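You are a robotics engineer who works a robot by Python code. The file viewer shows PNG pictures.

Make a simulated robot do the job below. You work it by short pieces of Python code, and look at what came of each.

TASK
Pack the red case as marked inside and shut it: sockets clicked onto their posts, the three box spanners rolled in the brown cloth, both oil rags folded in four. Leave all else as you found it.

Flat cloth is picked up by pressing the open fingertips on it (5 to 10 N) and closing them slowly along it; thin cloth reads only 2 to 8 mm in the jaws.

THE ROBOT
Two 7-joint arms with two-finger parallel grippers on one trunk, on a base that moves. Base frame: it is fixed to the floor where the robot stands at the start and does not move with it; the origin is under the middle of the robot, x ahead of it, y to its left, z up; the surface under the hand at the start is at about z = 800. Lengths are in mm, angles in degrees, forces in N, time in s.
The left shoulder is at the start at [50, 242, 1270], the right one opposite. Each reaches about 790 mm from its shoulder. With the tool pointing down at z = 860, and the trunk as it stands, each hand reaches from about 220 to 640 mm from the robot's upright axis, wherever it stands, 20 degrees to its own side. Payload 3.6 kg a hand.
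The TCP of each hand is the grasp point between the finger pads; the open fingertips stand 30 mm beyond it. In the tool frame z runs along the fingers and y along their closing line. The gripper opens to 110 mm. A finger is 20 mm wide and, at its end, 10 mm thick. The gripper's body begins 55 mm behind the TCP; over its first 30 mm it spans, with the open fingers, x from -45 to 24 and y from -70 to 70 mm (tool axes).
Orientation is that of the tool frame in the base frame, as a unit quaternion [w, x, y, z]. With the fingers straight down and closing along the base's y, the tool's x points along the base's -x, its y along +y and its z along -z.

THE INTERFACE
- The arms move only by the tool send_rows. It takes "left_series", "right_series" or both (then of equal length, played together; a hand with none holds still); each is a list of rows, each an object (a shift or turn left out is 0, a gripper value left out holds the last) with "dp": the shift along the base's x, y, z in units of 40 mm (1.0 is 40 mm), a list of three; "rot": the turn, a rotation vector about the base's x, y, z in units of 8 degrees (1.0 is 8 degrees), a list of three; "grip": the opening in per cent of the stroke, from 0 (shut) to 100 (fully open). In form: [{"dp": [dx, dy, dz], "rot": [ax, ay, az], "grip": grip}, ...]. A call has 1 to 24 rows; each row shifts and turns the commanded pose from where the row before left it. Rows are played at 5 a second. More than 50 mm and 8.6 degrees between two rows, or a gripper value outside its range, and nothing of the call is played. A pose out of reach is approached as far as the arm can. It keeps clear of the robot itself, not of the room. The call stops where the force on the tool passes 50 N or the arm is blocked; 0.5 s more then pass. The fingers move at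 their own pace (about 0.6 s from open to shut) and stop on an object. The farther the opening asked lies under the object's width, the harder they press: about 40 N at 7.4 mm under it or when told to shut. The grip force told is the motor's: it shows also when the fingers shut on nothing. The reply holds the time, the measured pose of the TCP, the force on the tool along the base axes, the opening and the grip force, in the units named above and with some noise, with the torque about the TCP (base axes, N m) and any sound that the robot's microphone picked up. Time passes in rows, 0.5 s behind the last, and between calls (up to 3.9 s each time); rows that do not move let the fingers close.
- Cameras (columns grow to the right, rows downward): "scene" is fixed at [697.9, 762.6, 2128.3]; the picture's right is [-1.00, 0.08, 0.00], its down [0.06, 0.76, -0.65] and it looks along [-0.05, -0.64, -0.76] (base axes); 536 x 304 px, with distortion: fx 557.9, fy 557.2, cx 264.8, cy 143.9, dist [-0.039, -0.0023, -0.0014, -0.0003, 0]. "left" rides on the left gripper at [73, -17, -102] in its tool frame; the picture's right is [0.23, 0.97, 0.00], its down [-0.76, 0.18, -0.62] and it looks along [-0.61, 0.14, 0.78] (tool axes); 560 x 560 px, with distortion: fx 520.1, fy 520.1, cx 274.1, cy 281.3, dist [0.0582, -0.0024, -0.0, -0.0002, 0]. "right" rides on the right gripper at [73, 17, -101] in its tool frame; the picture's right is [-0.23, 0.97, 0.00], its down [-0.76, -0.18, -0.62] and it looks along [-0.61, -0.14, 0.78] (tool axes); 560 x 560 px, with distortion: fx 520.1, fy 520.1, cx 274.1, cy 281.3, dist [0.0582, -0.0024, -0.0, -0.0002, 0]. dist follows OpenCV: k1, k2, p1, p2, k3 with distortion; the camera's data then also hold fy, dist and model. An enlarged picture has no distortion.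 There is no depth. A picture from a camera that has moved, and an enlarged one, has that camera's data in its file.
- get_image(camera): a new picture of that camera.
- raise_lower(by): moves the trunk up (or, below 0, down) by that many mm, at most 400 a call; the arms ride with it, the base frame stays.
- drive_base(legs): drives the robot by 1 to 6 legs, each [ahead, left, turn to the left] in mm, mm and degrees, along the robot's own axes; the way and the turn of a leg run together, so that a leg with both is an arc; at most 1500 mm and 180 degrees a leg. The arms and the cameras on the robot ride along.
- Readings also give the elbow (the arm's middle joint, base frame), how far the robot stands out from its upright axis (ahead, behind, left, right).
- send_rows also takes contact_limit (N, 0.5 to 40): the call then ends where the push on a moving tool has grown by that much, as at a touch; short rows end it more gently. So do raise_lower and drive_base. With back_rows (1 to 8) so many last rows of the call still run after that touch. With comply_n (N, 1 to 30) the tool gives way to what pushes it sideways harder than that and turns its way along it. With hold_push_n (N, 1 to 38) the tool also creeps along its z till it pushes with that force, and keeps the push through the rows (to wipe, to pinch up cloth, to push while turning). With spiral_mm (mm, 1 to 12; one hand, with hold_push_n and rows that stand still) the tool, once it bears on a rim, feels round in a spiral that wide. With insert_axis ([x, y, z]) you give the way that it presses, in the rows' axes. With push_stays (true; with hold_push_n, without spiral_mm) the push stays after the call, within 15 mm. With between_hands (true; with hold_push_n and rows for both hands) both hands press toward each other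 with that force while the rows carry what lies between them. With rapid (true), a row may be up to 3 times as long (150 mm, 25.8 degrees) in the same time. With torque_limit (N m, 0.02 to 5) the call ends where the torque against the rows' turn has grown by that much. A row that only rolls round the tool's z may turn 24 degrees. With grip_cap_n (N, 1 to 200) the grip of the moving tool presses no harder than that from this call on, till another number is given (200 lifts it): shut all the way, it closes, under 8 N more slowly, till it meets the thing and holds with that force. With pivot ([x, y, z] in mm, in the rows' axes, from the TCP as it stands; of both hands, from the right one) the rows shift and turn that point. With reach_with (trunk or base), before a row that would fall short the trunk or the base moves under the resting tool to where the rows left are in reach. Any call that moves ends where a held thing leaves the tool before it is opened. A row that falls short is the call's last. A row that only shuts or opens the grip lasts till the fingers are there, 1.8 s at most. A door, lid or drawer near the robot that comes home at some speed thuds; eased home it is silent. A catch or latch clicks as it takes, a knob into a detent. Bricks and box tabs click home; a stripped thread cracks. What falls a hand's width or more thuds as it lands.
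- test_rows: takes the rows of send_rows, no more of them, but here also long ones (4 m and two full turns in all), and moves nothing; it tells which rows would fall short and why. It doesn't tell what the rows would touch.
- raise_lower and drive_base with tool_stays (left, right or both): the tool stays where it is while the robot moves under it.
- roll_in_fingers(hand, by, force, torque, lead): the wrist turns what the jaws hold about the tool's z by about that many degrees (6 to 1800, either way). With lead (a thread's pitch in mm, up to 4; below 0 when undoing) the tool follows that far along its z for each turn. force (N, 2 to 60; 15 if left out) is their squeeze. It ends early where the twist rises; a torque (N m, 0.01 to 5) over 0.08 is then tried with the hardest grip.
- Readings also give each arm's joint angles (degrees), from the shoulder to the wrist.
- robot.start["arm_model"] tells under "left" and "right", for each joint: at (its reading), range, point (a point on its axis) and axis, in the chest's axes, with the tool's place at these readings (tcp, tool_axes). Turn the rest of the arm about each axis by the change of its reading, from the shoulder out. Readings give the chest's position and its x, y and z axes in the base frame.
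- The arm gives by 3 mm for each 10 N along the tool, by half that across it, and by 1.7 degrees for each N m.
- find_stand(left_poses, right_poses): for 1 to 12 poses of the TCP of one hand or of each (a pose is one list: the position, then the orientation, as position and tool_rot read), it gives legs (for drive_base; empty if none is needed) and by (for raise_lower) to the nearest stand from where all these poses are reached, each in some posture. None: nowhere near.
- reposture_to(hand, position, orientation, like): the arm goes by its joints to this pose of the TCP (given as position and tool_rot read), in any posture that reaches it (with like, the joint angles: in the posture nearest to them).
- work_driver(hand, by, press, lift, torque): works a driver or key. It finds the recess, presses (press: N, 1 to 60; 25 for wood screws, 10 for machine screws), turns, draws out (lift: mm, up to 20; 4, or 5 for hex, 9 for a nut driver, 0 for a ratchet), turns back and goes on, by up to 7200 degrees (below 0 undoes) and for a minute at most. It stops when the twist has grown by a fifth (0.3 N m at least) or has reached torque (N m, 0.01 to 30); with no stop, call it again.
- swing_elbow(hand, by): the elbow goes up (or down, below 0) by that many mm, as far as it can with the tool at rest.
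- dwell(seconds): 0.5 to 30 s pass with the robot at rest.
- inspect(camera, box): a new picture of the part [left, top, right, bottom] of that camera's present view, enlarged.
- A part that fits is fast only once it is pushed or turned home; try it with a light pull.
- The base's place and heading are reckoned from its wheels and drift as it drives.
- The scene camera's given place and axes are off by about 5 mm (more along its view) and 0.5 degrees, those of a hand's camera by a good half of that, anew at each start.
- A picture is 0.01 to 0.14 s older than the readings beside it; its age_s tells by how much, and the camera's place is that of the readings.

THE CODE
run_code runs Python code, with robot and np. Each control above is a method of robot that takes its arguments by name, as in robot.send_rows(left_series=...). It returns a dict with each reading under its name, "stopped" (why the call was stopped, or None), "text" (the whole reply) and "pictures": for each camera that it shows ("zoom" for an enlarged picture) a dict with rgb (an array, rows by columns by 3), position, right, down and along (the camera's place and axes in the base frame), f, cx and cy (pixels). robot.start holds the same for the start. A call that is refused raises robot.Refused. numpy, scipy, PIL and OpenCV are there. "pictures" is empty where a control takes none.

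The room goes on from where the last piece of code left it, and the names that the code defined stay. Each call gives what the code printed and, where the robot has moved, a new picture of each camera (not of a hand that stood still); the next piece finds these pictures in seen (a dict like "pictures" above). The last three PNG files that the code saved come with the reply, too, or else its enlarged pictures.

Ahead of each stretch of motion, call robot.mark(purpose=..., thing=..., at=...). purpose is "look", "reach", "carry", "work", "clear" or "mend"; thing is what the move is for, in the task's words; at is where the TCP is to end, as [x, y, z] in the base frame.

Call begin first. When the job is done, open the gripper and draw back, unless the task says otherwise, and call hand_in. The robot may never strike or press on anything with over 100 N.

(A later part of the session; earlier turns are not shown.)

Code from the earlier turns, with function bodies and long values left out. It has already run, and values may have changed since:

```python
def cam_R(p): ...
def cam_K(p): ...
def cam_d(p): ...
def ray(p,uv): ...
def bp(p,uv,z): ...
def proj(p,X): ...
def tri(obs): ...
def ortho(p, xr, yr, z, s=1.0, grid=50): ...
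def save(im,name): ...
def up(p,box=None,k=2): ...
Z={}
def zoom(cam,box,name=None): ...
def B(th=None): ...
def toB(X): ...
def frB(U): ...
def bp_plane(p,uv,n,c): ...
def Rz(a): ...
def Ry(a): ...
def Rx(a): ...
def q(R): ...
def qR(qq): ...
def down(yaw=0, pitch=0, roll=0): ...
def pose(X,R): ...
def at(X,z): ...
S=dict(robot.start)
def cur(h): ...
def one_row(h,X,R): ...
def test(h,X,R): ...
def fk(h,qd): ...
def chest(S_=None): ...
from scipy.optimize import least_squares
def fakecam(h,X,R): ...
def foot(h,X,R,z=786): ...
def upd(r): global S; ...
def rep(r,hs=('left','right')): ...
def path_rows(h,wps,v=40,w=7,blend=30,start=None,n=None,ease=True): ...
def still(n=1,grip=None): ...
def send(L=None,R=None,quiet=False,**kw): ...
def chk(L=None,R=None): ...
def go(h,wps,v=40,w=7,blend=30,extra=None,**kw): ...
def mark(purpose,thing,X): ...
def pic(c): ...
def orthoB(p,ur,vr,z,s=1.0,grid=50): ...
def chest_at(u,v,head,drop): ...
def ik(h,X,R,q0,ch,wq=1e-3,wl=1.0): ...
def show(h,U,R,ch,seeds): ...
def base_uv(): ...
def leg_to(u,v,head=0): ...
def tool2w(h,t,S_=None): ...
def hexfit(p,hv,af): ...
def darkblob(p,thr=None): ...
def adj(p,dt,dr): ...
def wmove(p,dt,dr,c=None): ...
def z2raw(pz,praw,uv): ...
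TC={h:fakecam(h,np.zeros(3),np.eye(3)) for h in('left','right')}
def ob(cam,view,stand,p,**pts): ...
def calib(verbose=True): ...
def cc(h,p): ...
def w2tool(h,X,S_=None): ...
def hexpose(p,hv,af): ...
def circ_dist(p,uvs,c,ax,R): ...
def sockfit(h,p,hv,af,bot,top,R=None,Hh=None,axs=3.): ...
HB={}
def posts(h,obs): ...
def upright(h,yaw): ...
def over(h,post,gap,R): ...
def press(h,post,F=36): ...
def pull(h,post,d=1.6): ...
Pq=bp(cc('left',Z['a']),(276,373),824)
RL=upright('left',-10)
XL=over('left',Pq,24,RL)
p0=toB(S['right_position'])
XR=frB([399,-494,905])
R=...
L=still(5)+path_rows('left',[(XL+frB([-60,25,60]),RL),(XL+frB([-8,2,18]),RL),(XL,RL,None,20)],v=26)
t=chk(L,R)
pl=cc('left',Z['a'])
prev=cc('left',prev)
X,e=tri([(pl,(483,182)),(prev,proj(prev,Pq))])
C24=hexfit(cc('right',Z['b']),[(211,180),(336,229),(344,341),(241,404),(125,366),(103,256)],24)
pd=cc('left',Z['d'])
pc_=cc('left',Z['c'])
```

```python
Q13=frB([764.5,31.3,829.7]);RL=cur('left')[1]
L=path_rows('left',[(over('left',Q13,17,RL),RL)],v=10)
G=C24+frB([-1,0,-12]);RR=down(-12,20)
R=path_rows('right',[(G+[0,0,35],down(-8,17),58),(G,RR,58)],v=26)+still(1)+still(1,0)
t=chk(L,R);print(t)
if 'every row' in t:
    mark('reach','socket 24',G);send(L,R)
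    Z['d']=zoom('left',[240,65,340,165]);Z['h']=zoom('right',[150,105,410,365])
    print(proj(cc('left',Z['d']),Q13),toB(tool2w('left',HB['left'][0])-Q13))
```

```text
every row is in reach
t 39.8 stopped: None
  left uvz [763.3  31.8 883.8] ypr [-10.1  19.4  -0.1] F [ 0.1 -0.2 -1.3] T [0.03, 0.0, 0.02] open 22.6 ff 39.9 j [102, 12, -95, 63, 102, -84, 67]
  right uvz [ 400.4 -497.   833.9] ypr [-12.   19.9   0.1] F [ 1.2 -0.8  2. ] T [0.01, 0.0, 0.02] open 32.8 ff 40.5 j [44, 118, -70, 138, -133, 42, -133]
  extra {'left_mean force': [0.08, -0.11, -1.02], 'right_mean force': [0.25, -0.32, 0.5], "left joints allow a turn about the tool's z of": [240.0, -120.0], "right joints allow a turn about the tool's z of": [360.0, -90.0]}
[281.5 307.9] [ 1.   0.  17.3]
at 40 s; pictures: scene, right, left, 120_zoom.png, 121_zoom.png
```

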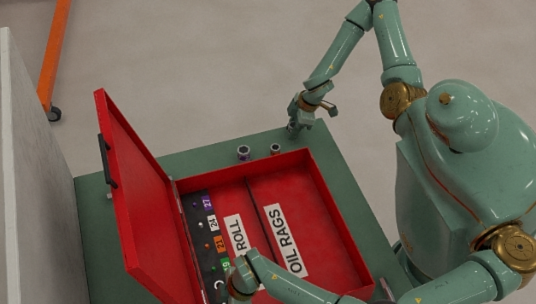

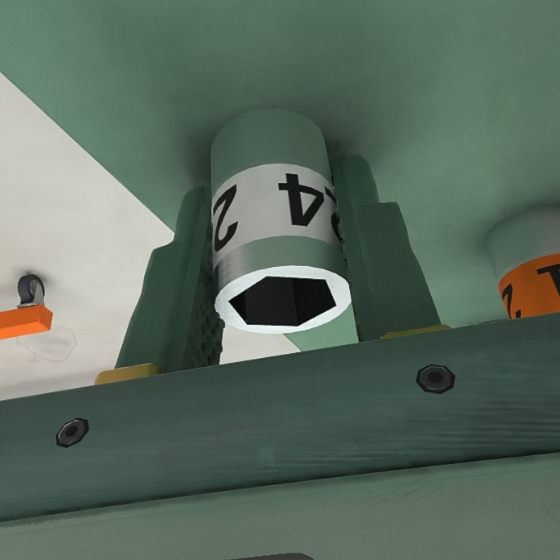

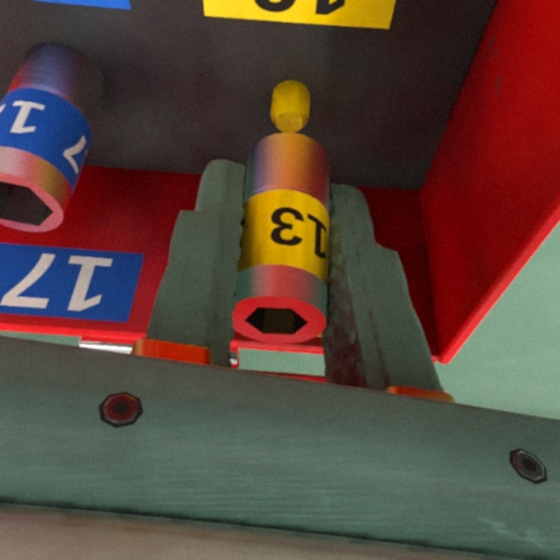

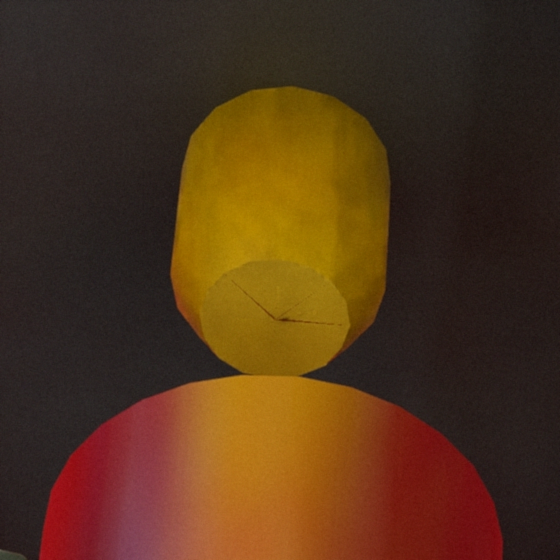

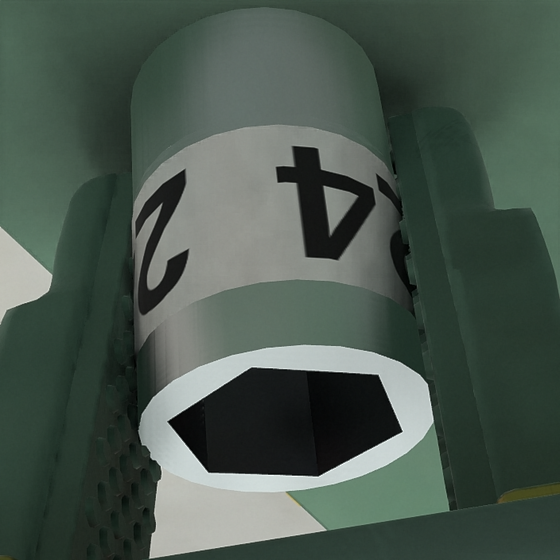

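```python
HB['right']=sockfit('right',cc('right',Z['h']),[(252,368),(378,376),(402,431),(319,475),(207,472),(168,421)],24,[(140,65),(170,37),(215,14),(265,7),(310,15),(345,33),(368,58)],[(139,427),(433,405),(300,345),(280,492)])
Q13=bp(cc('left',Z['d']),(278,319),829.7);print(toB(Q13))
def press(h,post,F=36):
    R=cur(h)[1];X=over(h,post,-1,R);K='L' if h=='left' else 'R'
    mark('work','socket',over(h,post,-12,R))
    r=send(**{K:path_rows(h,[(over(h,post,6,R),R,None,14),(X,R,None,7)],blend=3,ease=False)},contact_limit=8,quiet=True)
    print('bottom',toB(tool2w(h,HB[h][0])-post),r['stopped'],r[h+'_force'])
    r=send(**{K:still(3)},hold_push_n=F,spiral_mm=3,insert_axis=[0,0,-1])
    b=toB(tool2w(h,HB[h][0])-post);print('bottom',b)
    if r.get('heard') and b[2]<-10:
        r=send(**{K:[{'dp':[0,0,1/40]}]*4+still(1)},contact_limit=3.5,quiet=True)
        print('pull',r['stopped'],toB(r[h+'_force']),r.get('heard'),'bottom',toB(tool2w(h,HB[h][0])-post))
    return r
r=press('left',Q13)
```

```text
top [ 401.2 -497.2  846.5] bottom [ 400.7 -497.3  796.1] tilt(u,v) [0.6 0.2] H 50.4 R 16.89 rms 0.8 bottom-TCP [  0.3  -0.3 -37.8]
[765.3  31.2 829.7]
bottom [-1.1 -0.5 -1.4] None [-0.1, -0.3, -1.1]
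t 45.2 stopped: stopped in row 3 (left hand): it sank and bears again, or is held from two sides; the commanded pose is now the measured one
  left uvz [763.5  31.2 853.4] ypr [-10.3  19.8   0.1] F [-5.   0.3  2.1] T [0.08, 0.07, 0.06] open 22.6 ff 40.6 j [99, 11, -95, 62, 98, -80, 66]
  extra {'left_mean force': [0.81, 0.09, 11.27], 'right_mean force': [-0.08, 0.34, 1.02], "left joints allow a turn about the tool's z of": [230.0, -110.0], 'the left tool went since the first touch': [0.1, 0.1, -7.4], 'heard': 'snap', 'stopped in row 3 (left hand)': 'it sank and bears again, or is held from two sides; the commanded pose is now the measured one'}
bottom [  0.7  -0.3 -13. ]
pull stopped in row 4 (left hand): the force on the tool changed by as much as was asked; the commanded pose now lies on the row's line, as far along as the tool got [-4.2  1.5 -1.5] None bottom [  0.8  -0.5 -13. ]
at 47 s; pictures: scene, left
```

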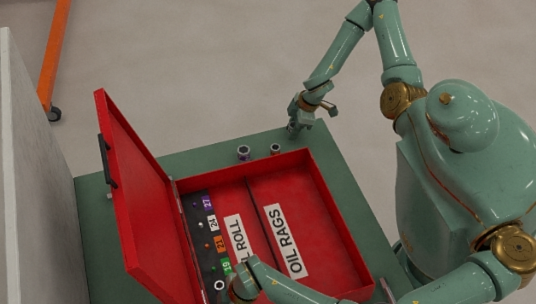

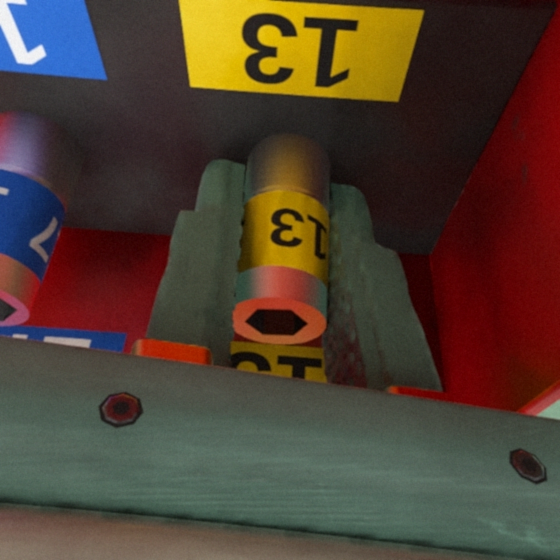

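```python
C19=hexfit(cc('left',Z['l19a']),[(286,312),(362,329),(376,388),(316,429),(240,413),(225,355)],19);print(toB(C19),toB(bp(cc('left',Z['l19a']),(301,371),852)))
U19=toB(bp(cc('left',Z['l19a']),(301,371),852))+[-6,4,0]
p0=toB(S['left_position']);XL=frB([U19[0]-3,U19[1],905])
L=still(1,40)+path_rows('left',[(frB(p0+[-12,2,72]),down(-10,20),40,28),(frB([650,140,945]),down(-5,20),56),(XL,down(0,18),56,28)],blend=30)
RR=upright('right',-3);Q24=frB([762,-249,823.7]);XR=over('right',Q24,22,RR);p1=toB(S['right_position'])
R=path_rows('right',[(frB(p1+[8,0,70]),down(-12,20),None,28),(frB([520,-430,955]),down(-10,20)),(frB([700,-275,945]),RR),(XR+frB([-8,-2,20]),RR),(XR,RR,None,20)],blend=35)
t=chk(L,R);print(len(L),len(R),t)
if 'every row' in t:
    mark('carry','socket 24',over('right',Q24,-12,RR));send(L,R)
    pr=pic('right');uv=proj(cc('right',pr),[Q24,Q24+frB([0,70,0]),Q24+frB([0,-70,0])]);print(uv)
```

```text
[558.1 206.4 854.7] [560.3 207.  852. ]
13 16 every row is in reach
t 52.9 stopped: None
  left uvz [553.5 211.6 905.1] ypr [-0.  18.  -0.3] F [ 0.1 -0.2 -0.2] T [0.03, 0.0, 0.01] open 55.8 ff 0.1 j [111, 61, -101, 130, 101, -93, 99]
  right uvz [ 761.7 -248.3  882.6] ypr [-3.  20.4  0.5] F [-0.2  0.4 -2.2] T [-0.03, -0.03, -0.01] open 32.8 ff 39.8 j [109, 32, -106, 76, -120, 76, -151]
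  extra {"left joints allow a turn about the tool's z of": [270.0, -70.0], "right joints allow a turn about the tool's z of": [340.0, -20.0]}
[[261.  106.4]
 [493.8  39.9]
 [ 62.3 159.8]]
at 53 s; pictures: scene, right, left
```

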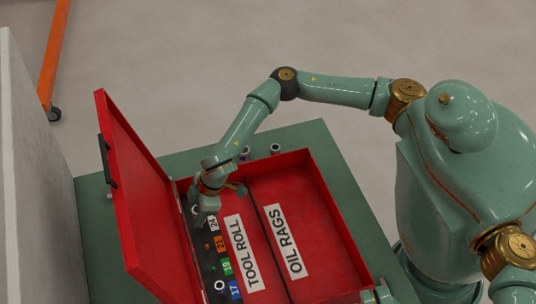

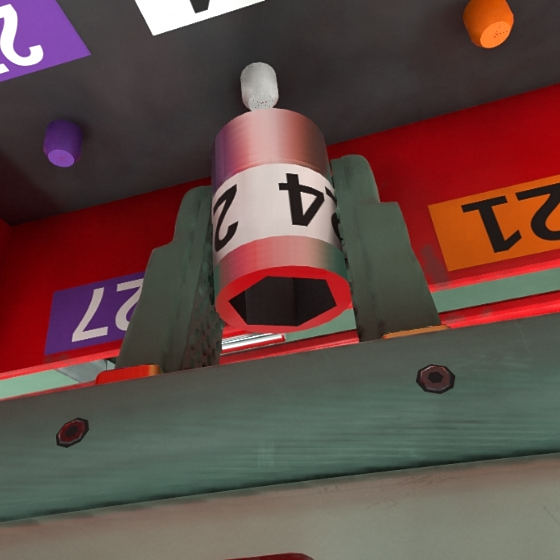

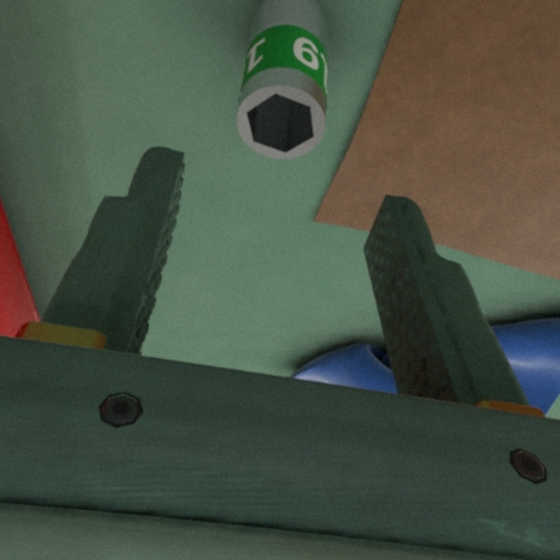

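```python
Z['a']=zoom('right',[440,0,530,90]);Z['b']=zoom('right',[20,100,110,190]);Z['c']=zoom('left',[215,45,345,175])
```

```text
at 53 s; pictures: 131_zoom.png, 132_zoom.png, 133_zoom.png
```

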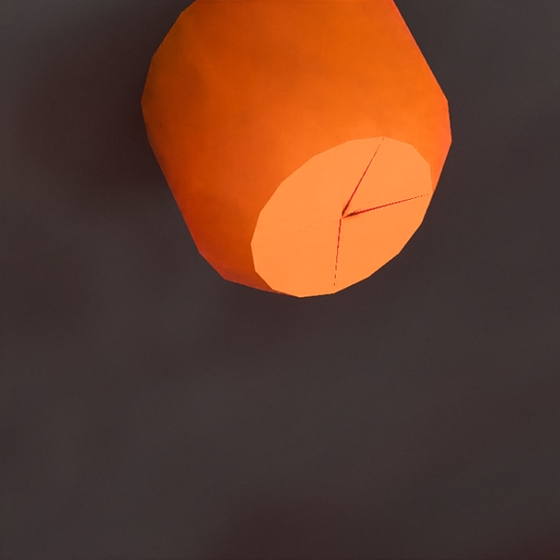

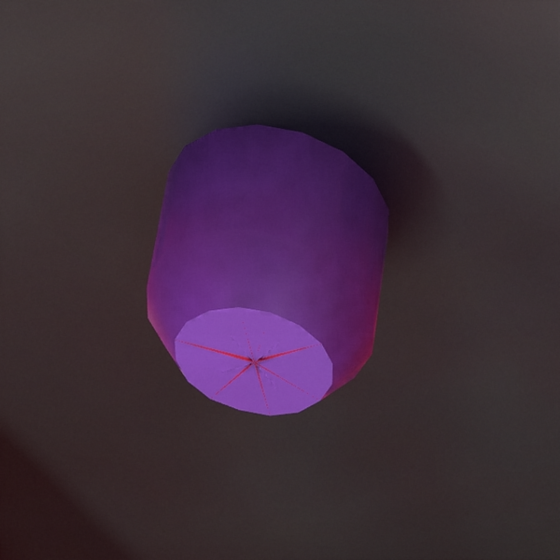

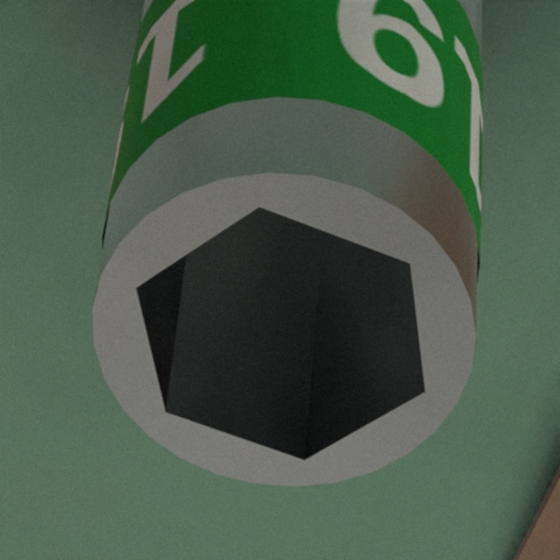

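```python
Q=posts('right',[(Z['b'],(255,362),0),(Z['a'],(342,217),2)]);Q24=Q.mean(0);Q27,Q21=Q
print(toB(Q24),proj(cc('right',pr),Q24))
C19=hexfit(cc('left',Z['c']),[(260,207),(410,264),(425,391),(305,460),(166,411),(136,289)],19);print('19',toB(C19))
show('left',[764,-109,855],down(-25,29),chest(),[S['left_joint angles']]);show('left',[755,-105,900],down(-25,29),chest(),[S['left_joint angles']])
r=press('right',Q24)
```

```text
posts [[761.2, -318.8, 823.8], [760.3, -178.8, 823.8]]
[ 760.7 -248.8  823.8] [260.4 103.4]
19 [555.9 208.7 851.1]
   left [764, -109, 855] [92, -7, -83, 47, 82, -74, 53] err 0.0 elbow [ 487.  144. 1038.]
   left [755, -105, 900] [96, -4, -82, 55, 86, -81, 59] err 0.0 elbow [ 494.  162. 1060.]
bottom [ 0.1 -0.6 -0.5] None [-0.3, 0.2, -1.8]
t 58.3 stopped: stopped in row 3 (right hand): it sank and bears again, or is held from two sides; the commanded pose is now the measured one
  right uvz [ 760.7 -248.8  848.7] ypr [-2.6 21.   0.1] F [-2.2 -0.2  0.8] T [-0.03, 0.13, 0.01] open 32.4 ff 39.9 j [105, 32, -106, 75, -122, 72, -149]
  extra {'left_mean force': [0.08, -0.08, -0.1], 'right_mean force': [0.98, -0.39, 9.38], "right joints allow a turn about the tool's z of": [340.0, -30.0], 'the right tool went since the first touch': [0.3, 0.4, -7.3], 'heard': 'snap', 'stopped in row 3 (right hand)': 'it sank and bears again, or is held from two sides; the commanded pose is now the measured one'}
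bottom [  1.   -0.2 -12.9]
pull stopped in row 5 (right hand): the force on the tool changed by as much as was asked; the commanded pose now lies on the row's line, as far along as the tool got [ 0.9 -0.7 -1.1] None bottom [  1.   -0.2 -12.9]
at 60 s; pictures: scene, right
```

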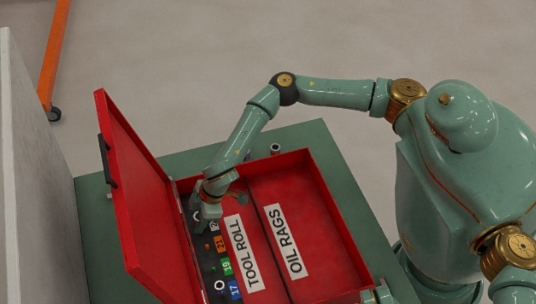

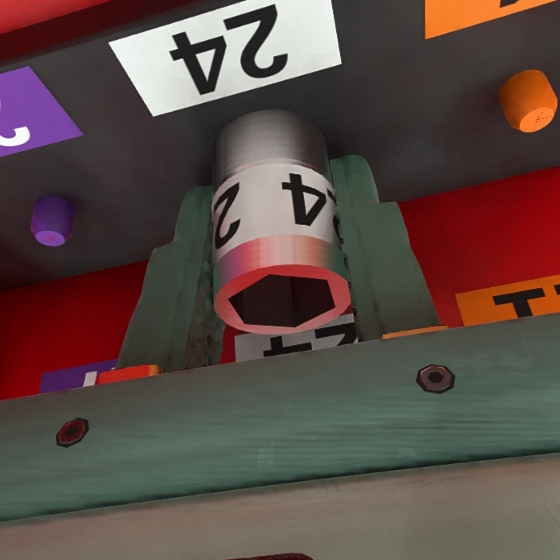

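```python
p0=toB(S['right_position']);XR=frB([576,-449,905])
R=still(1,50)+path_rows('right',[(frB(p0+[-12,0,72]),down(-3,20),50,28),(frB([660,-370,948]),down(-3,16),66),(XR,down(-3,12),66,28)],blend=30)
G=C19+frB([-1,0,-12])
L=path_rows('left',[(G+[0,0,32],down(0,24),52),(G,down(0,28),52)],v=22)+still(1)+still(1,0)
t=chk(L,R);print(len(L),len(R),t)
if 'every row' in t:
    mark('reach','socket 19',G);send(L,R)
    Z['h']=zoom('left',[165,115,405,355]);Z['c']=zoom('right',[185,45,355,215])
```

```text
7 13 every row is in reach
t 63.2 stopped: None
  left uvz [554.2 208.7 839.5] ypr [-0.  28.1 -0. ] F [-0.6 -0.3  3. ] T [0.07, -0.02, 0.02] open 26.1 ff 40.0 j [98, 61, -104, 133, 72, -86, 106]
  right uvz [ 575.2 -448.7  905.6] ypr [-2.8 12.2  0.3] F [ 0.1 -0.  -0.1] T [0.01, 0.01, 0.0] open 66.3 ff 0.0 j [123, 78, -113, 111, -121, 89, -170]
  extra {"left joints allow a turn about the tool's z of": [290.0, -70.0], "right joints allow a turn about the tool's z of": [340.0, 0.0]}
at 63 s; pictures: scene, right, left, 140_zoom.png, 141_zoom.png
```

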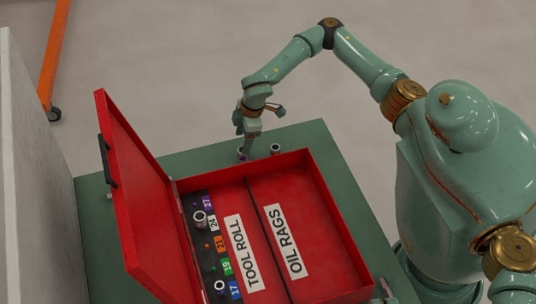

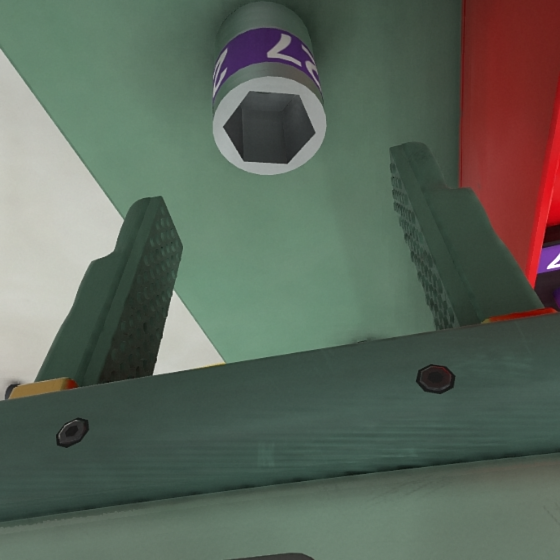

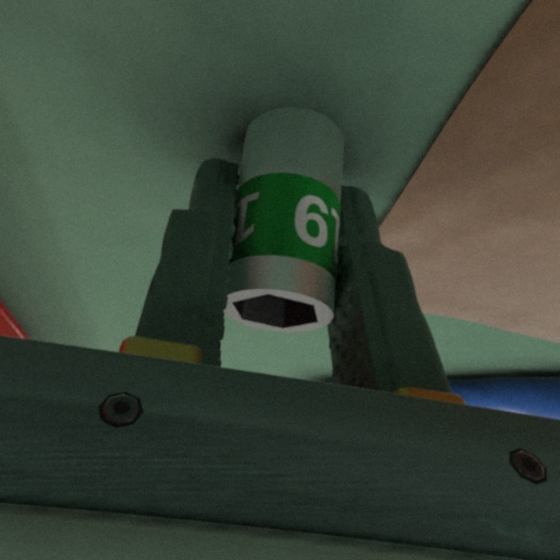

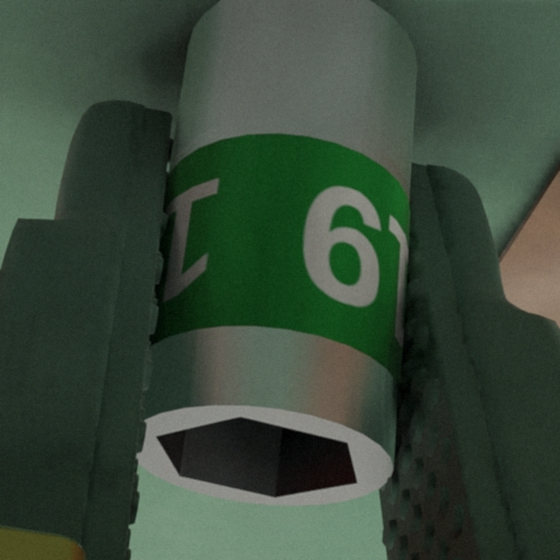

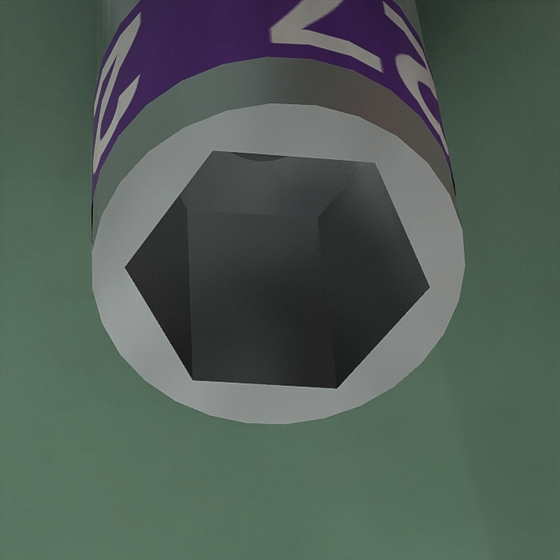

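```python
C27=hexfit(cc('right',Z['c']),[(213,151),(374,163),(430,287),(337,388),(193,380),(125,267)],27);print('27',toB(C27))
Z['h2']=zoom('left',[165,95,405,335])
print('wall',toB(bp(cc('right',pic('right')),[(464,0),(462,170)],796)))
```

```text
27 [ 578.1 -449.1  845. ]
wall [[ 580.6 -373.7  796. ]
 [ 661.9 -373.2  796. ]]
at 63 s; pictures: 143_zoom.png
```

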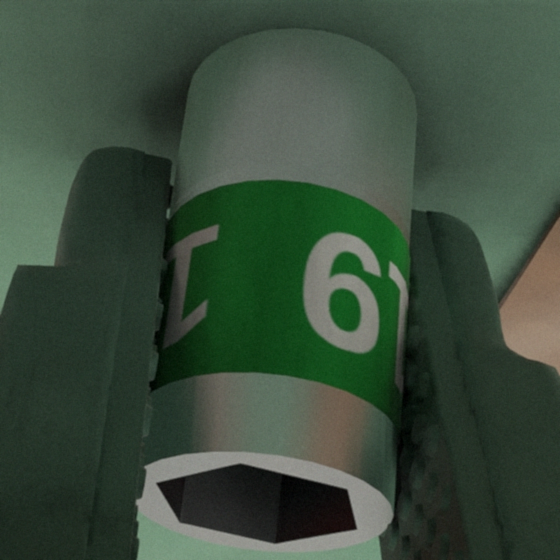

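```python
HB['left']=sockfit('left',cc('left',Z['h2']),[(240,463),(347,488),(357,528),(276,543),(181,522),(156,483)],19,[(200,66),(225,45),(262,32),(300,28),(345,34),(385,55),(405,75)],[(394,513),(260,451),(290,550),(160,459)],Hh=50.4)
RL=upright('left',-24);Q19=frB([765,-109,829.7]);XL=over('left',Q19,22,RL);p1=toB(S['left_position'])
L=path_rows('left',[(frB(p1+[5,0,75]),down(-3,28),None,28),(frB([620,120,965]),down(-10,28)),(frB([715,-70,945]),RL),(XL+frB([-8,3,20]),RL),(XL,RL,None,20)],blend=35)
G=C27+frB([-1,0,-6])
R=path_rows('right',[(G+[0,0,30],down(-3,14),62),(G,down(-3,14),62)],v=22)+still(1)+still(1,0)
t=chk(L,R);print(len(L),len(R),t)
if 'every row' in t:
    mark('carry','socket 19',over('left',Q19,-12,RL));send(L,R)
    Z['h']=zoom('right',[140,90,410,360]);pl=pic('left');print(proj(cc('left',pl),[Q19,Q19+frB([0,-70,0])]))
```

```text
top [555.9 209.1 850.5] bottom [556.3 209.3 800. ] tilt(u,v) [-0.5 -0.3] H 50.4 R 13.62 rms 0.6 bottom-TCP [  2.2   0.6 -39.5]
15 7 every row is in reach
t 66.9 stopped: None
  left uvz [ 763.2 -108.7  889.8] ypr [-24.   27.5  -0.3] F [-0.2 -0.4 -1.2] T [0.05, -0.04, 0.06] open 26.1 ff 40.2 j [99, -7, -88, 48, 92, -76, 55]
  right uvz [ 578.  -449.6  838.4] ypr [-3.1 13.6 -0.3] F [-0.5  0.1 -0.1] T [-0.05, -0.06, -0.01] open 37.4 ff 39.8 j [114, 77, -115, 110, -124, 76, -162]
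  extra {"left joints allow a turn about the tool's z of": [220.0, -120.0], "right joints allow a turn about the tool's z of": [340.0, -10.0]}
[[301.1  87.2]
 [ 88.  105.3]]
at 67 s; pictures: scene, right, left, 147_zoom.png
```

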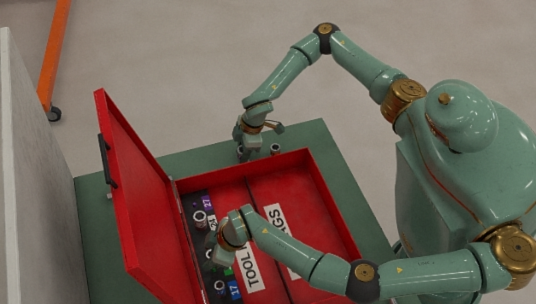

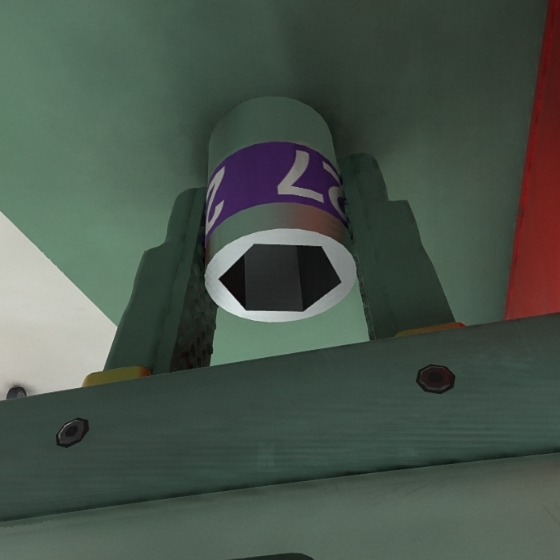

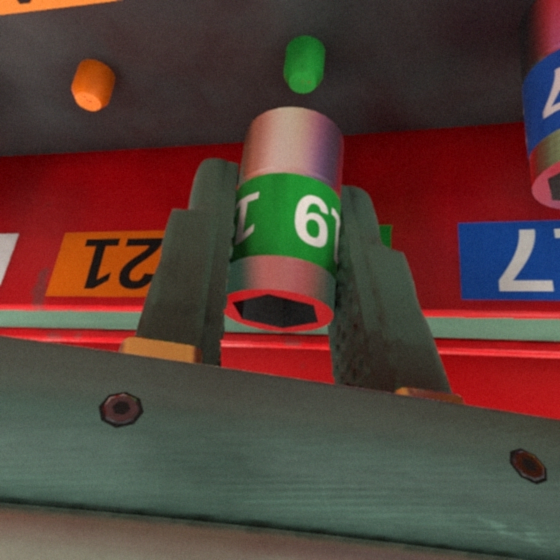

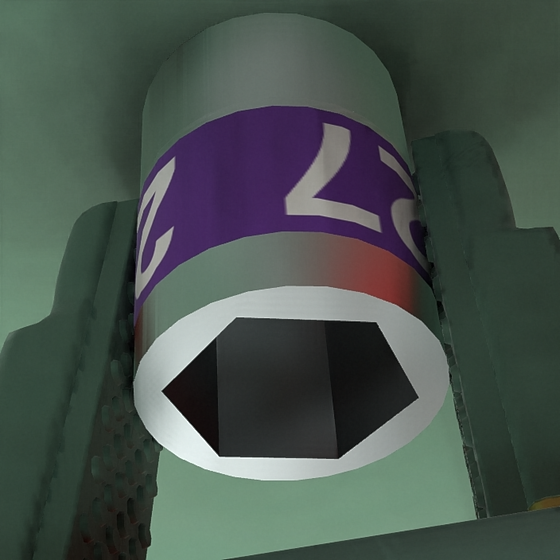

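```python
HB['right']=sockfit('right',cc('right',Z['h']),[(237,317),(376,322),(418,397),(338,458),(219,457),(162,391)],27,[(152,78),(180,46),(225,21),(275,13),(320,20),(360,38),(388,68)],[(134,388),(450,365),(295,286),(282,480)],Hh=50.4)
Z['a']=zoom('left',[260,30,350,120]);Z['b']=zoom('left',[50,45,140,135])
```

```text
top [ 578.5 -449.6  845.1] bottom [ 578.1 -449.9  794.7] tilt(u,v) [0.5 0.3] H 50.3 R 19.04 rms 0.6 bottom-TCP [  0.2  -0.3 -43.7]
at 67 s; pictures: 150_zoom.png, 151_zoom.png
```

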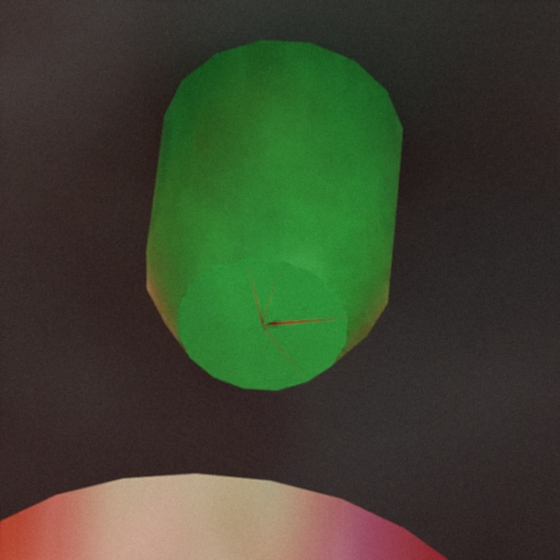

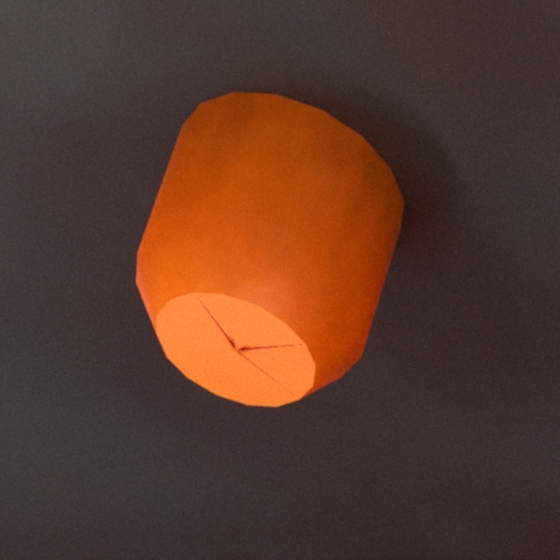

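```python
Q=posts('left',[(Z['b'],(238,350),2),(Z['a'],(264,325),3)]);Q19=Q[1]
print(toB(tool2w('left',HB['left'][0])-Q19))
r=press('left',Q19)
```

```text
posts [[764.1, -178.5, 829.0], [764.0, -108.5, 829.0]]
[ 0.9 -0.6 21.3]
bottom [ 0.3  0.7 -0.1] None [-0.1, -0.2, -1.2]
t 76.8 stopped: stopped in row 3 (left hand): it sank and bears again, or is held from two sides; the commanded pose is now the measured one
  left uvz [ 763.8 -108.   855.8] ypr [-23.6  26.   -0.5] F [-4.5  1.7  0.9] T [0.06, 0.06, 0.03] open 25.7 ff 40.1 j [95, -9, -87, 42, 89, -74, 52]
  extra {'left_mean force': [-0.72, 0.05, 7.29], 'right_mean force': [-0.33, 0.23, -0.04], "left joints allow a turn about the tool's z of": [220.0, -120.0], 'the left tool went since the first touch': [1.3, -0.3, -7.3], 'heard': 'snap', 'stopped in row 3 (left hand)': 'it sank and bears again, or is held from two sides; the commanded pose is now the measured one'}
bottom [  0.6   0.4 -12.8]
pull stopped in row 4 (left hand): the force on the tool changed by as much as was asked; the commanded pose now lies on the row's line, as far along as the tool got [-2.8  0.4 -1.3] None bottom [  0.7   0.5 -12.8]
at 78 s; pictures: scene, left
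```

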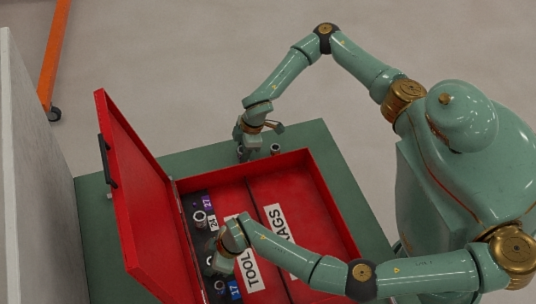

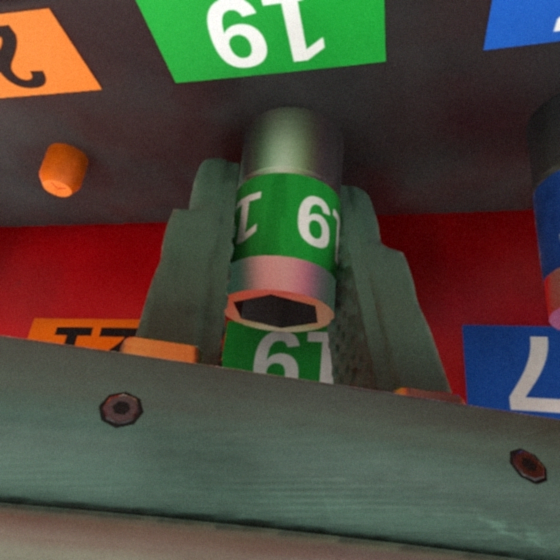

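```python
p0=toB(S['left_position']);XL=frB([520,150,1010])
L=still(1,42)+path_rows('left',[(frB(p0+[-14,6,68]),down(-24,26),42,28),(frB([660,-10,975]),down(-20,15),50),(XL,down(-15,0),50)],blend=30)
RR=upright('right',-3);XR=over('right',Q27,24,RR);p1=toB(S['right_position'])
R=path_rows('right',[(frB(p1+[3,-2,85]),down(-3,14),None,28),(frB([660,-400,960]),RR),(frB([735,-328,945]),RR),(XR+frB([-5,0,18]),RR),(XR,RR,None,20)],blend=30)
t=chk(L,R);print(len(L),len(R),t)
if 'every row' in t:
    mark('carry','socket 27',over('right',Q27,-12,RR));send(L,R)
    Z['a']=zoom('right',[215,30,305,120]);print(proj(cc('right',Z['a']),Q27))
```

```text
14 12 every row is in reach
t 81.3 stopped: None
  left uvz [ 521.5  150.4 1010.2] ypr [-14.7   0.1  -0.3] F [-0.2 -0.1  0.2] T [0.05, -0.02, 0.0] open 49.9 ff 0.1 j [124, 46, -94, 119, 145, -113, 94]
  right uvz [ 760.9 -318.7  891. ] ypr [-3.1 13.8  0. ] F [-0.1  0.3 -2.9] T [-0.04, -0.04, -0.01] open 37.4 ff 39.1 j [109, 37, -105, 68, -113, 83, -168]
  extra {"left joints allow a turn about the tool's z of": [300.0, -120.0], "right joints allow a turn about the tool's z of": [360.0, 0.0]}
[324.7 470.3]
at 81 s; pictures: scene, right, left, 158_zoom.png
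```

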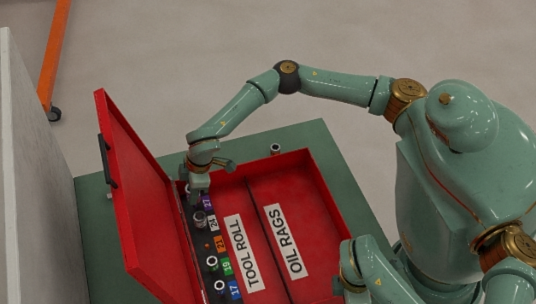

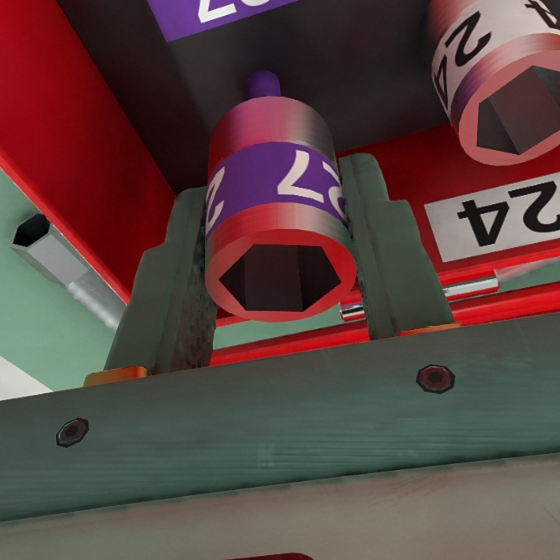

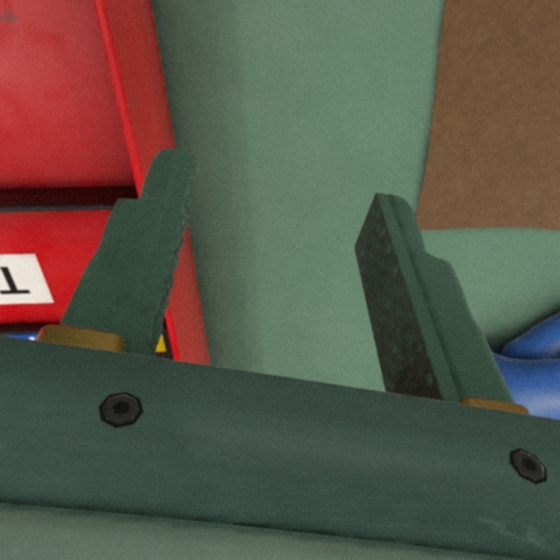

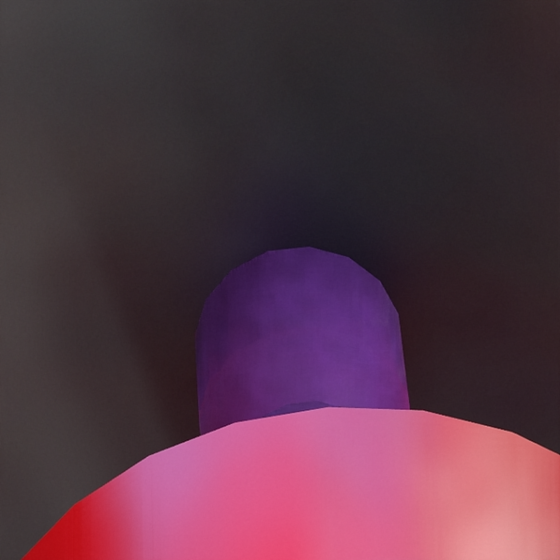

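```python
Z['sp2a']=zoom('right',[0,190,150,340])
p=cc('right',Z['a']);A=bp(p,[(205,303),(232,270),(268,252),(308,247),(348,257),(380,281),(398,313)],811.7)
s=least_squares(lambda c:np.linalg.norm(A[:,:2]-c,axis=1)-6.0,Q27[:2]);print(toB([*s.x,823.7]),toB(Q27),s.fun)
Q27b=np.array([*s.x,823.7])
if np.linalg.norm(Q27b-Q27)<3: r=press('right',Q27b)
```

```text
[ 761.1 -319.7  823.7] [ 761.2 -318.8  823.8] [-0.1 -0.   0.   0.1  0.  -0.  -0.1]
bottom [ 0.2  0.1 -0.9] None [-0.1, 0.3, -2.5]
t 87.4 stopped: stopped in row 3 (right hand): it sank and bears again, or is held from two sides; the commanded pose is now the measured one
  right uvz [ 761.6 -318.9  854. ] ypr [-3.  13.7 -0.3] F [-6.7  0.2  2.7] T [-0.04, -0.07, -0.02] open 37.4 ff 40.1 j [105, 36, -105, 66, -114, 79, -167]
  extra {'left_mean force': [-0.15, -0.08, 0.13], 'right_mean force': [0.74, -0.11, 8.63], "right joints allow a turn about the tool's z of": [360.0, 0.0], 'the right tool went since the first touch': [0.3, 0.4, -7.2], 'heard': 'snap', 'stopped in row 3 (right hand)': 'it sank and bears again, or is held from two sides; the commanded pose is now the measured one'}
bottom [  0.7   0.5 -13.4]
pull stopped in row 5 (right hand): the force on the tool changed by as much as was asked; the commanded pose now lies on the row's line, as far along as the tool got [ 1.1  0.  -1. ] None bottom [  0.6   0.5 -13.4]
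at 89 s; pictures: scene, right, 160_zoom.png
```

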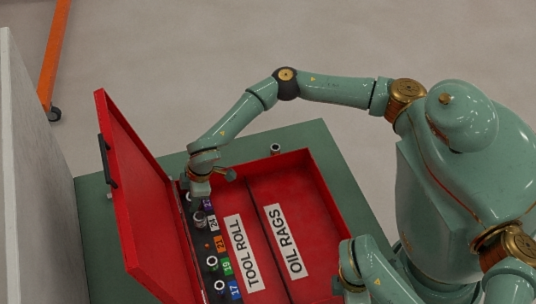

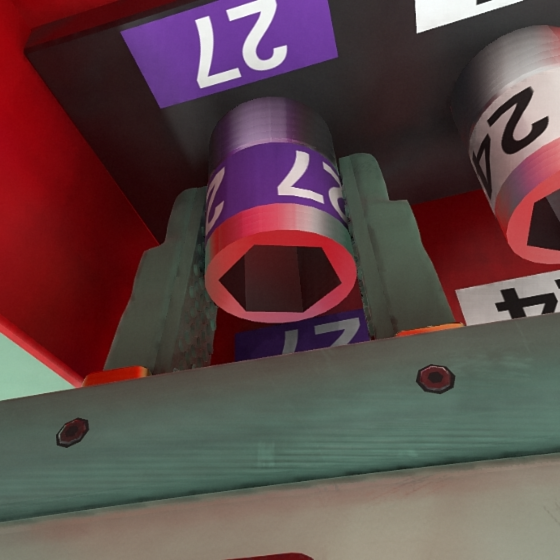

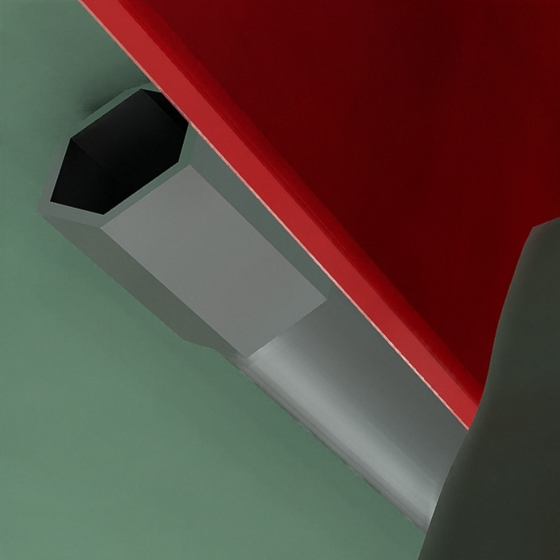

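```python
Cr=cc('right',TC['right'])
def sh(p,dy):
    d=dict(p);d['position']=np.array(p['position'])-np.array([0,dy,0]);return d
print('bracket',tri([(sh(Cr,-37.4/2),(84,375)),(sh(Cr,37.4/2),(462,323)),(sh(Cr,-23/2),(122,367)),(sh(Cr,23/2),(420,330))]))
print('step',tri([(sh(Cr,-37.4/2),(144,251)),(sh(Cr,37.4/2),(409,201)),(sh(Cr,-23/2),(171,246)),(sh(Cr,23/2),(377,207))]))
print('finger root outer',bp_plane(Cr,(103,370),np.array([1.,0,0]),9.6)+[0,37.4/2,0])
p0=toB(S['right_position']);XR=frB([483,-430,915])
R=still(1,46)+path_rows('right',[(frB(p0+[-10,0,72]),down(-4,14),46,28),(frB([640,-370,950]),down(-8,14),50),(frB([520,-432,940]),down(-10,12),50),(XR,down(-10,12),50,25)],blend=30)
t=chk(R=R);print(t)
if 'every row' in t:
    mark('reach','socket 21',XR-[0,0,75]);send(R=R)
    Z['c']=zoom('right',[185,30,355,200])
```

```text
bracket (array([ 45.8,   8.2, -75.8]), [1.4, 1.7, 1.8, 2.1])
step (array([ 43.3,   8.2, -52.2]), [1.4, 1.5, 1.8, 1.9])
finger root outer [  9.6 -15.2 -38.7]
every row is in reach
t 92.2 stopped: None
  right uvz [ 482.5 -429.   915.8] ypr [-9.9 12.1 -0.1] F [0.1 0.2 0. ] T [-0.02, 0.02, 0.0] open 50.3 ff 0.1 j [125, 92, -110, 132, -130, 101, -161]
  extra {"right joints allow a turn about the tool's z of": [330.0, -10.0]}
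at 92 s; pictures: scene, right, 167_zoom.png
```

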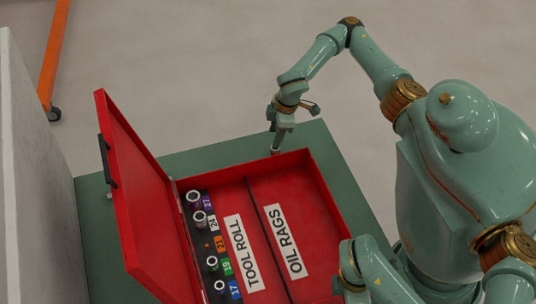

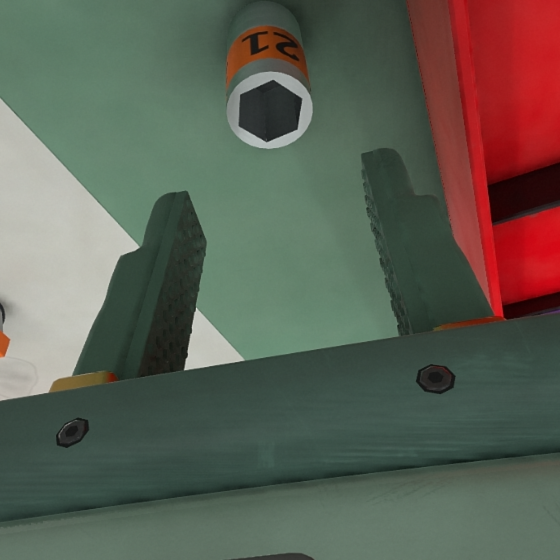

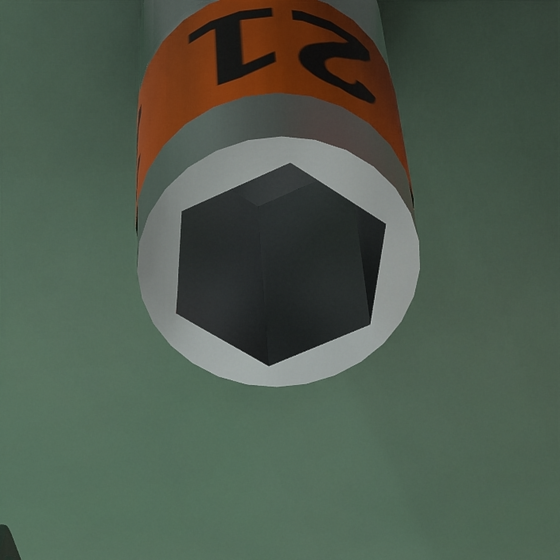

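```python
C21=hexfit(cc('right',Z['c']),[(290,163),(386,224),(371,324),(269,366),(176,313),(181,212)],21);print('21',toB(C21))
p=cc('right',pic('right'));foot_=toB(bp(p,[(407,0),(430,130)],C21[2]-50.4));print('wall foot',foot_)
print('wall top',toB(bp_plane(p,[(452,0),(470,160),(490,310)],B()[:,1],foot_[:,1].mean())))
G=C21+frB([-1,0,-3])
R=path_rows('right',[(G+[0,0,32],down(-6,12),48),(G,down(-4,12),48)],v=24)+still(1)+still(1,0)
t=chk(R=R);print(t, 'body lowest',G[2]+48.8)
```

```text
21 [ 485.3 -429.9  845.6]
wall foot [[ 493.6 -374.1  795.2]
 [ 556.2 -375.2  795.2]]
wall top [[ 451.  -374.6  887.9]
 [ 501.2 -374.6  883. ]
 [ 593.4 -374.6  876.6]]
every row is in reach body lowest 891.4280246718037
at 92 s; pictures: scene
```

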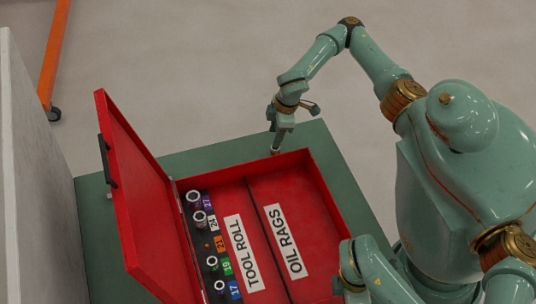

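```python
mark('reach','socket 21',G)
R=path_rows('right',[(G+[0,0,32],down(-6,12),48),(G,down(-4,12),48,14)],v=24)
r=send(R=R+still(1))
if abs(r['right_force'][2])<3:
    r=send(R=still(1,0));Z['h']=zoom('right',[140,75,410,345])
```

```text
t 93.8 stopped: None
  right uvz [ 484.5 -431.4  841.6] ypr [-4.4 11.8  0.5] F [ 0.1  0.2 -0.1] T [-0.03, 0.01, 0.0] open 47.6 ff 0.1 j [115, 91, -116, 130, -132, 83, -158]
  extra {"right joints allow a turn about the tool's z of": [330.0, -10.0]}
t 94.4 stopped: None
  right uvz [ 484.5 -431.4  842. ] ypr [-4.3 11.8  0.3] F [ 0.9 -0.7  1.5] T [-0.1, -0.03, 0.02] open 28.9 ff 40.1 j [115, 91, -116, 130, -132, 83, -158]
  extra {'left_mean force': [-0.16, 0.01, 0.14], 'right_mean force': [0.32, -0.08, 0.49], "right joints allow a turn about the tool's z of": [330.0, -10.0]}
at 94 s; pictures: scene, right, 174_zoom.png
```

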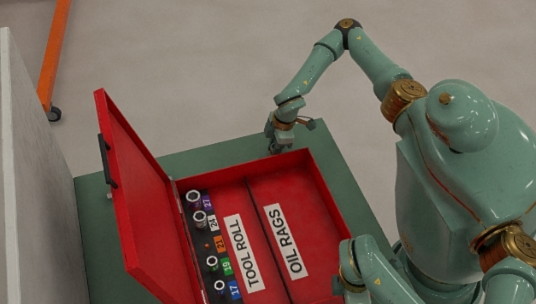

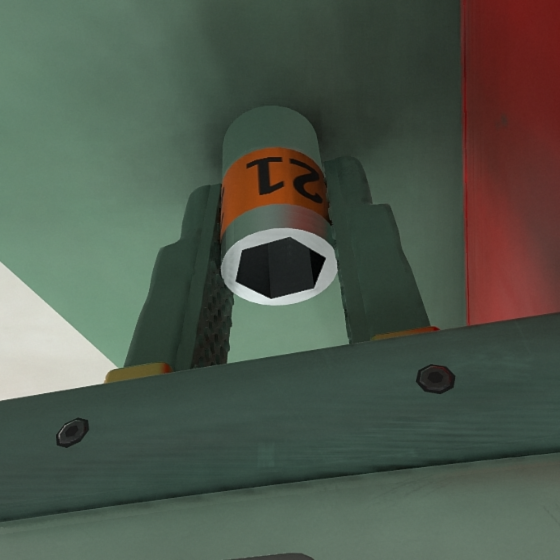

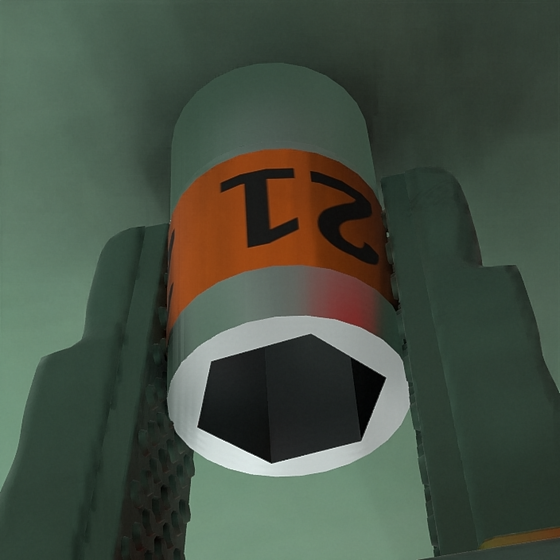

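```python
HB['right']=sockfit('right',cc('right',Z['h']),[(310,333),(386,377),(361,440),(272,464),(197,427),(211,362)],21,[(180,114),(205,86),(240,68),(275,63),(312,70),(345,88),(364,116)],[(167,400),(410,385),(295,316),(283,477)],Hh=50.4)
RR=upright('right',-4);XR=over('right',Q21,27,RR);p1=toB(S['right_position'])
R=path_rows('right',[(frB(p1+[3,-2,92]),down(-6,12),None,28),(frB([560,-360,965]),RR),(frB([725,-195,935]),RR),(XR+frB([-5,0,15]),RR),(XR,RR,None,20)],blend=30)
t=chk(R=R);print(t)
if 'every row' in t:
    mark('carry','socket 21',over('right',Q21,-12,RR));send(R=R)
    Z['a']=zoom('right',[215,45,305,135]);print(proj(cc('right',Z['a']),Q21))
```

```text
top [ 484.3 -431.4  845.9] bottom [ 484.2 -431.3  795.6] tilt(u,v) [ 0.1 -0.1] H 50.4 R 14.82 rms 0.5 bottom-TCP [ -0.4   0.1 -46.4]
every row is in reach
t 97.9 stopped: None
  right uvz [ 761.4 -177.7  896.7] ypr [-3.7 12.2  0. ] F [ 0.2 -0.  -1.6] T [-0.01, 0.02, 0.01] open 28.9 ff 40.0 j [109, 19, -103, 63, -115, 88, -157]
  extra {"right joints allow a turn about the tool's z of": [350.0, -10.0]}
[311.1 334.5]
at 98 s; pictures: scene, right, 178_zoom.png
```

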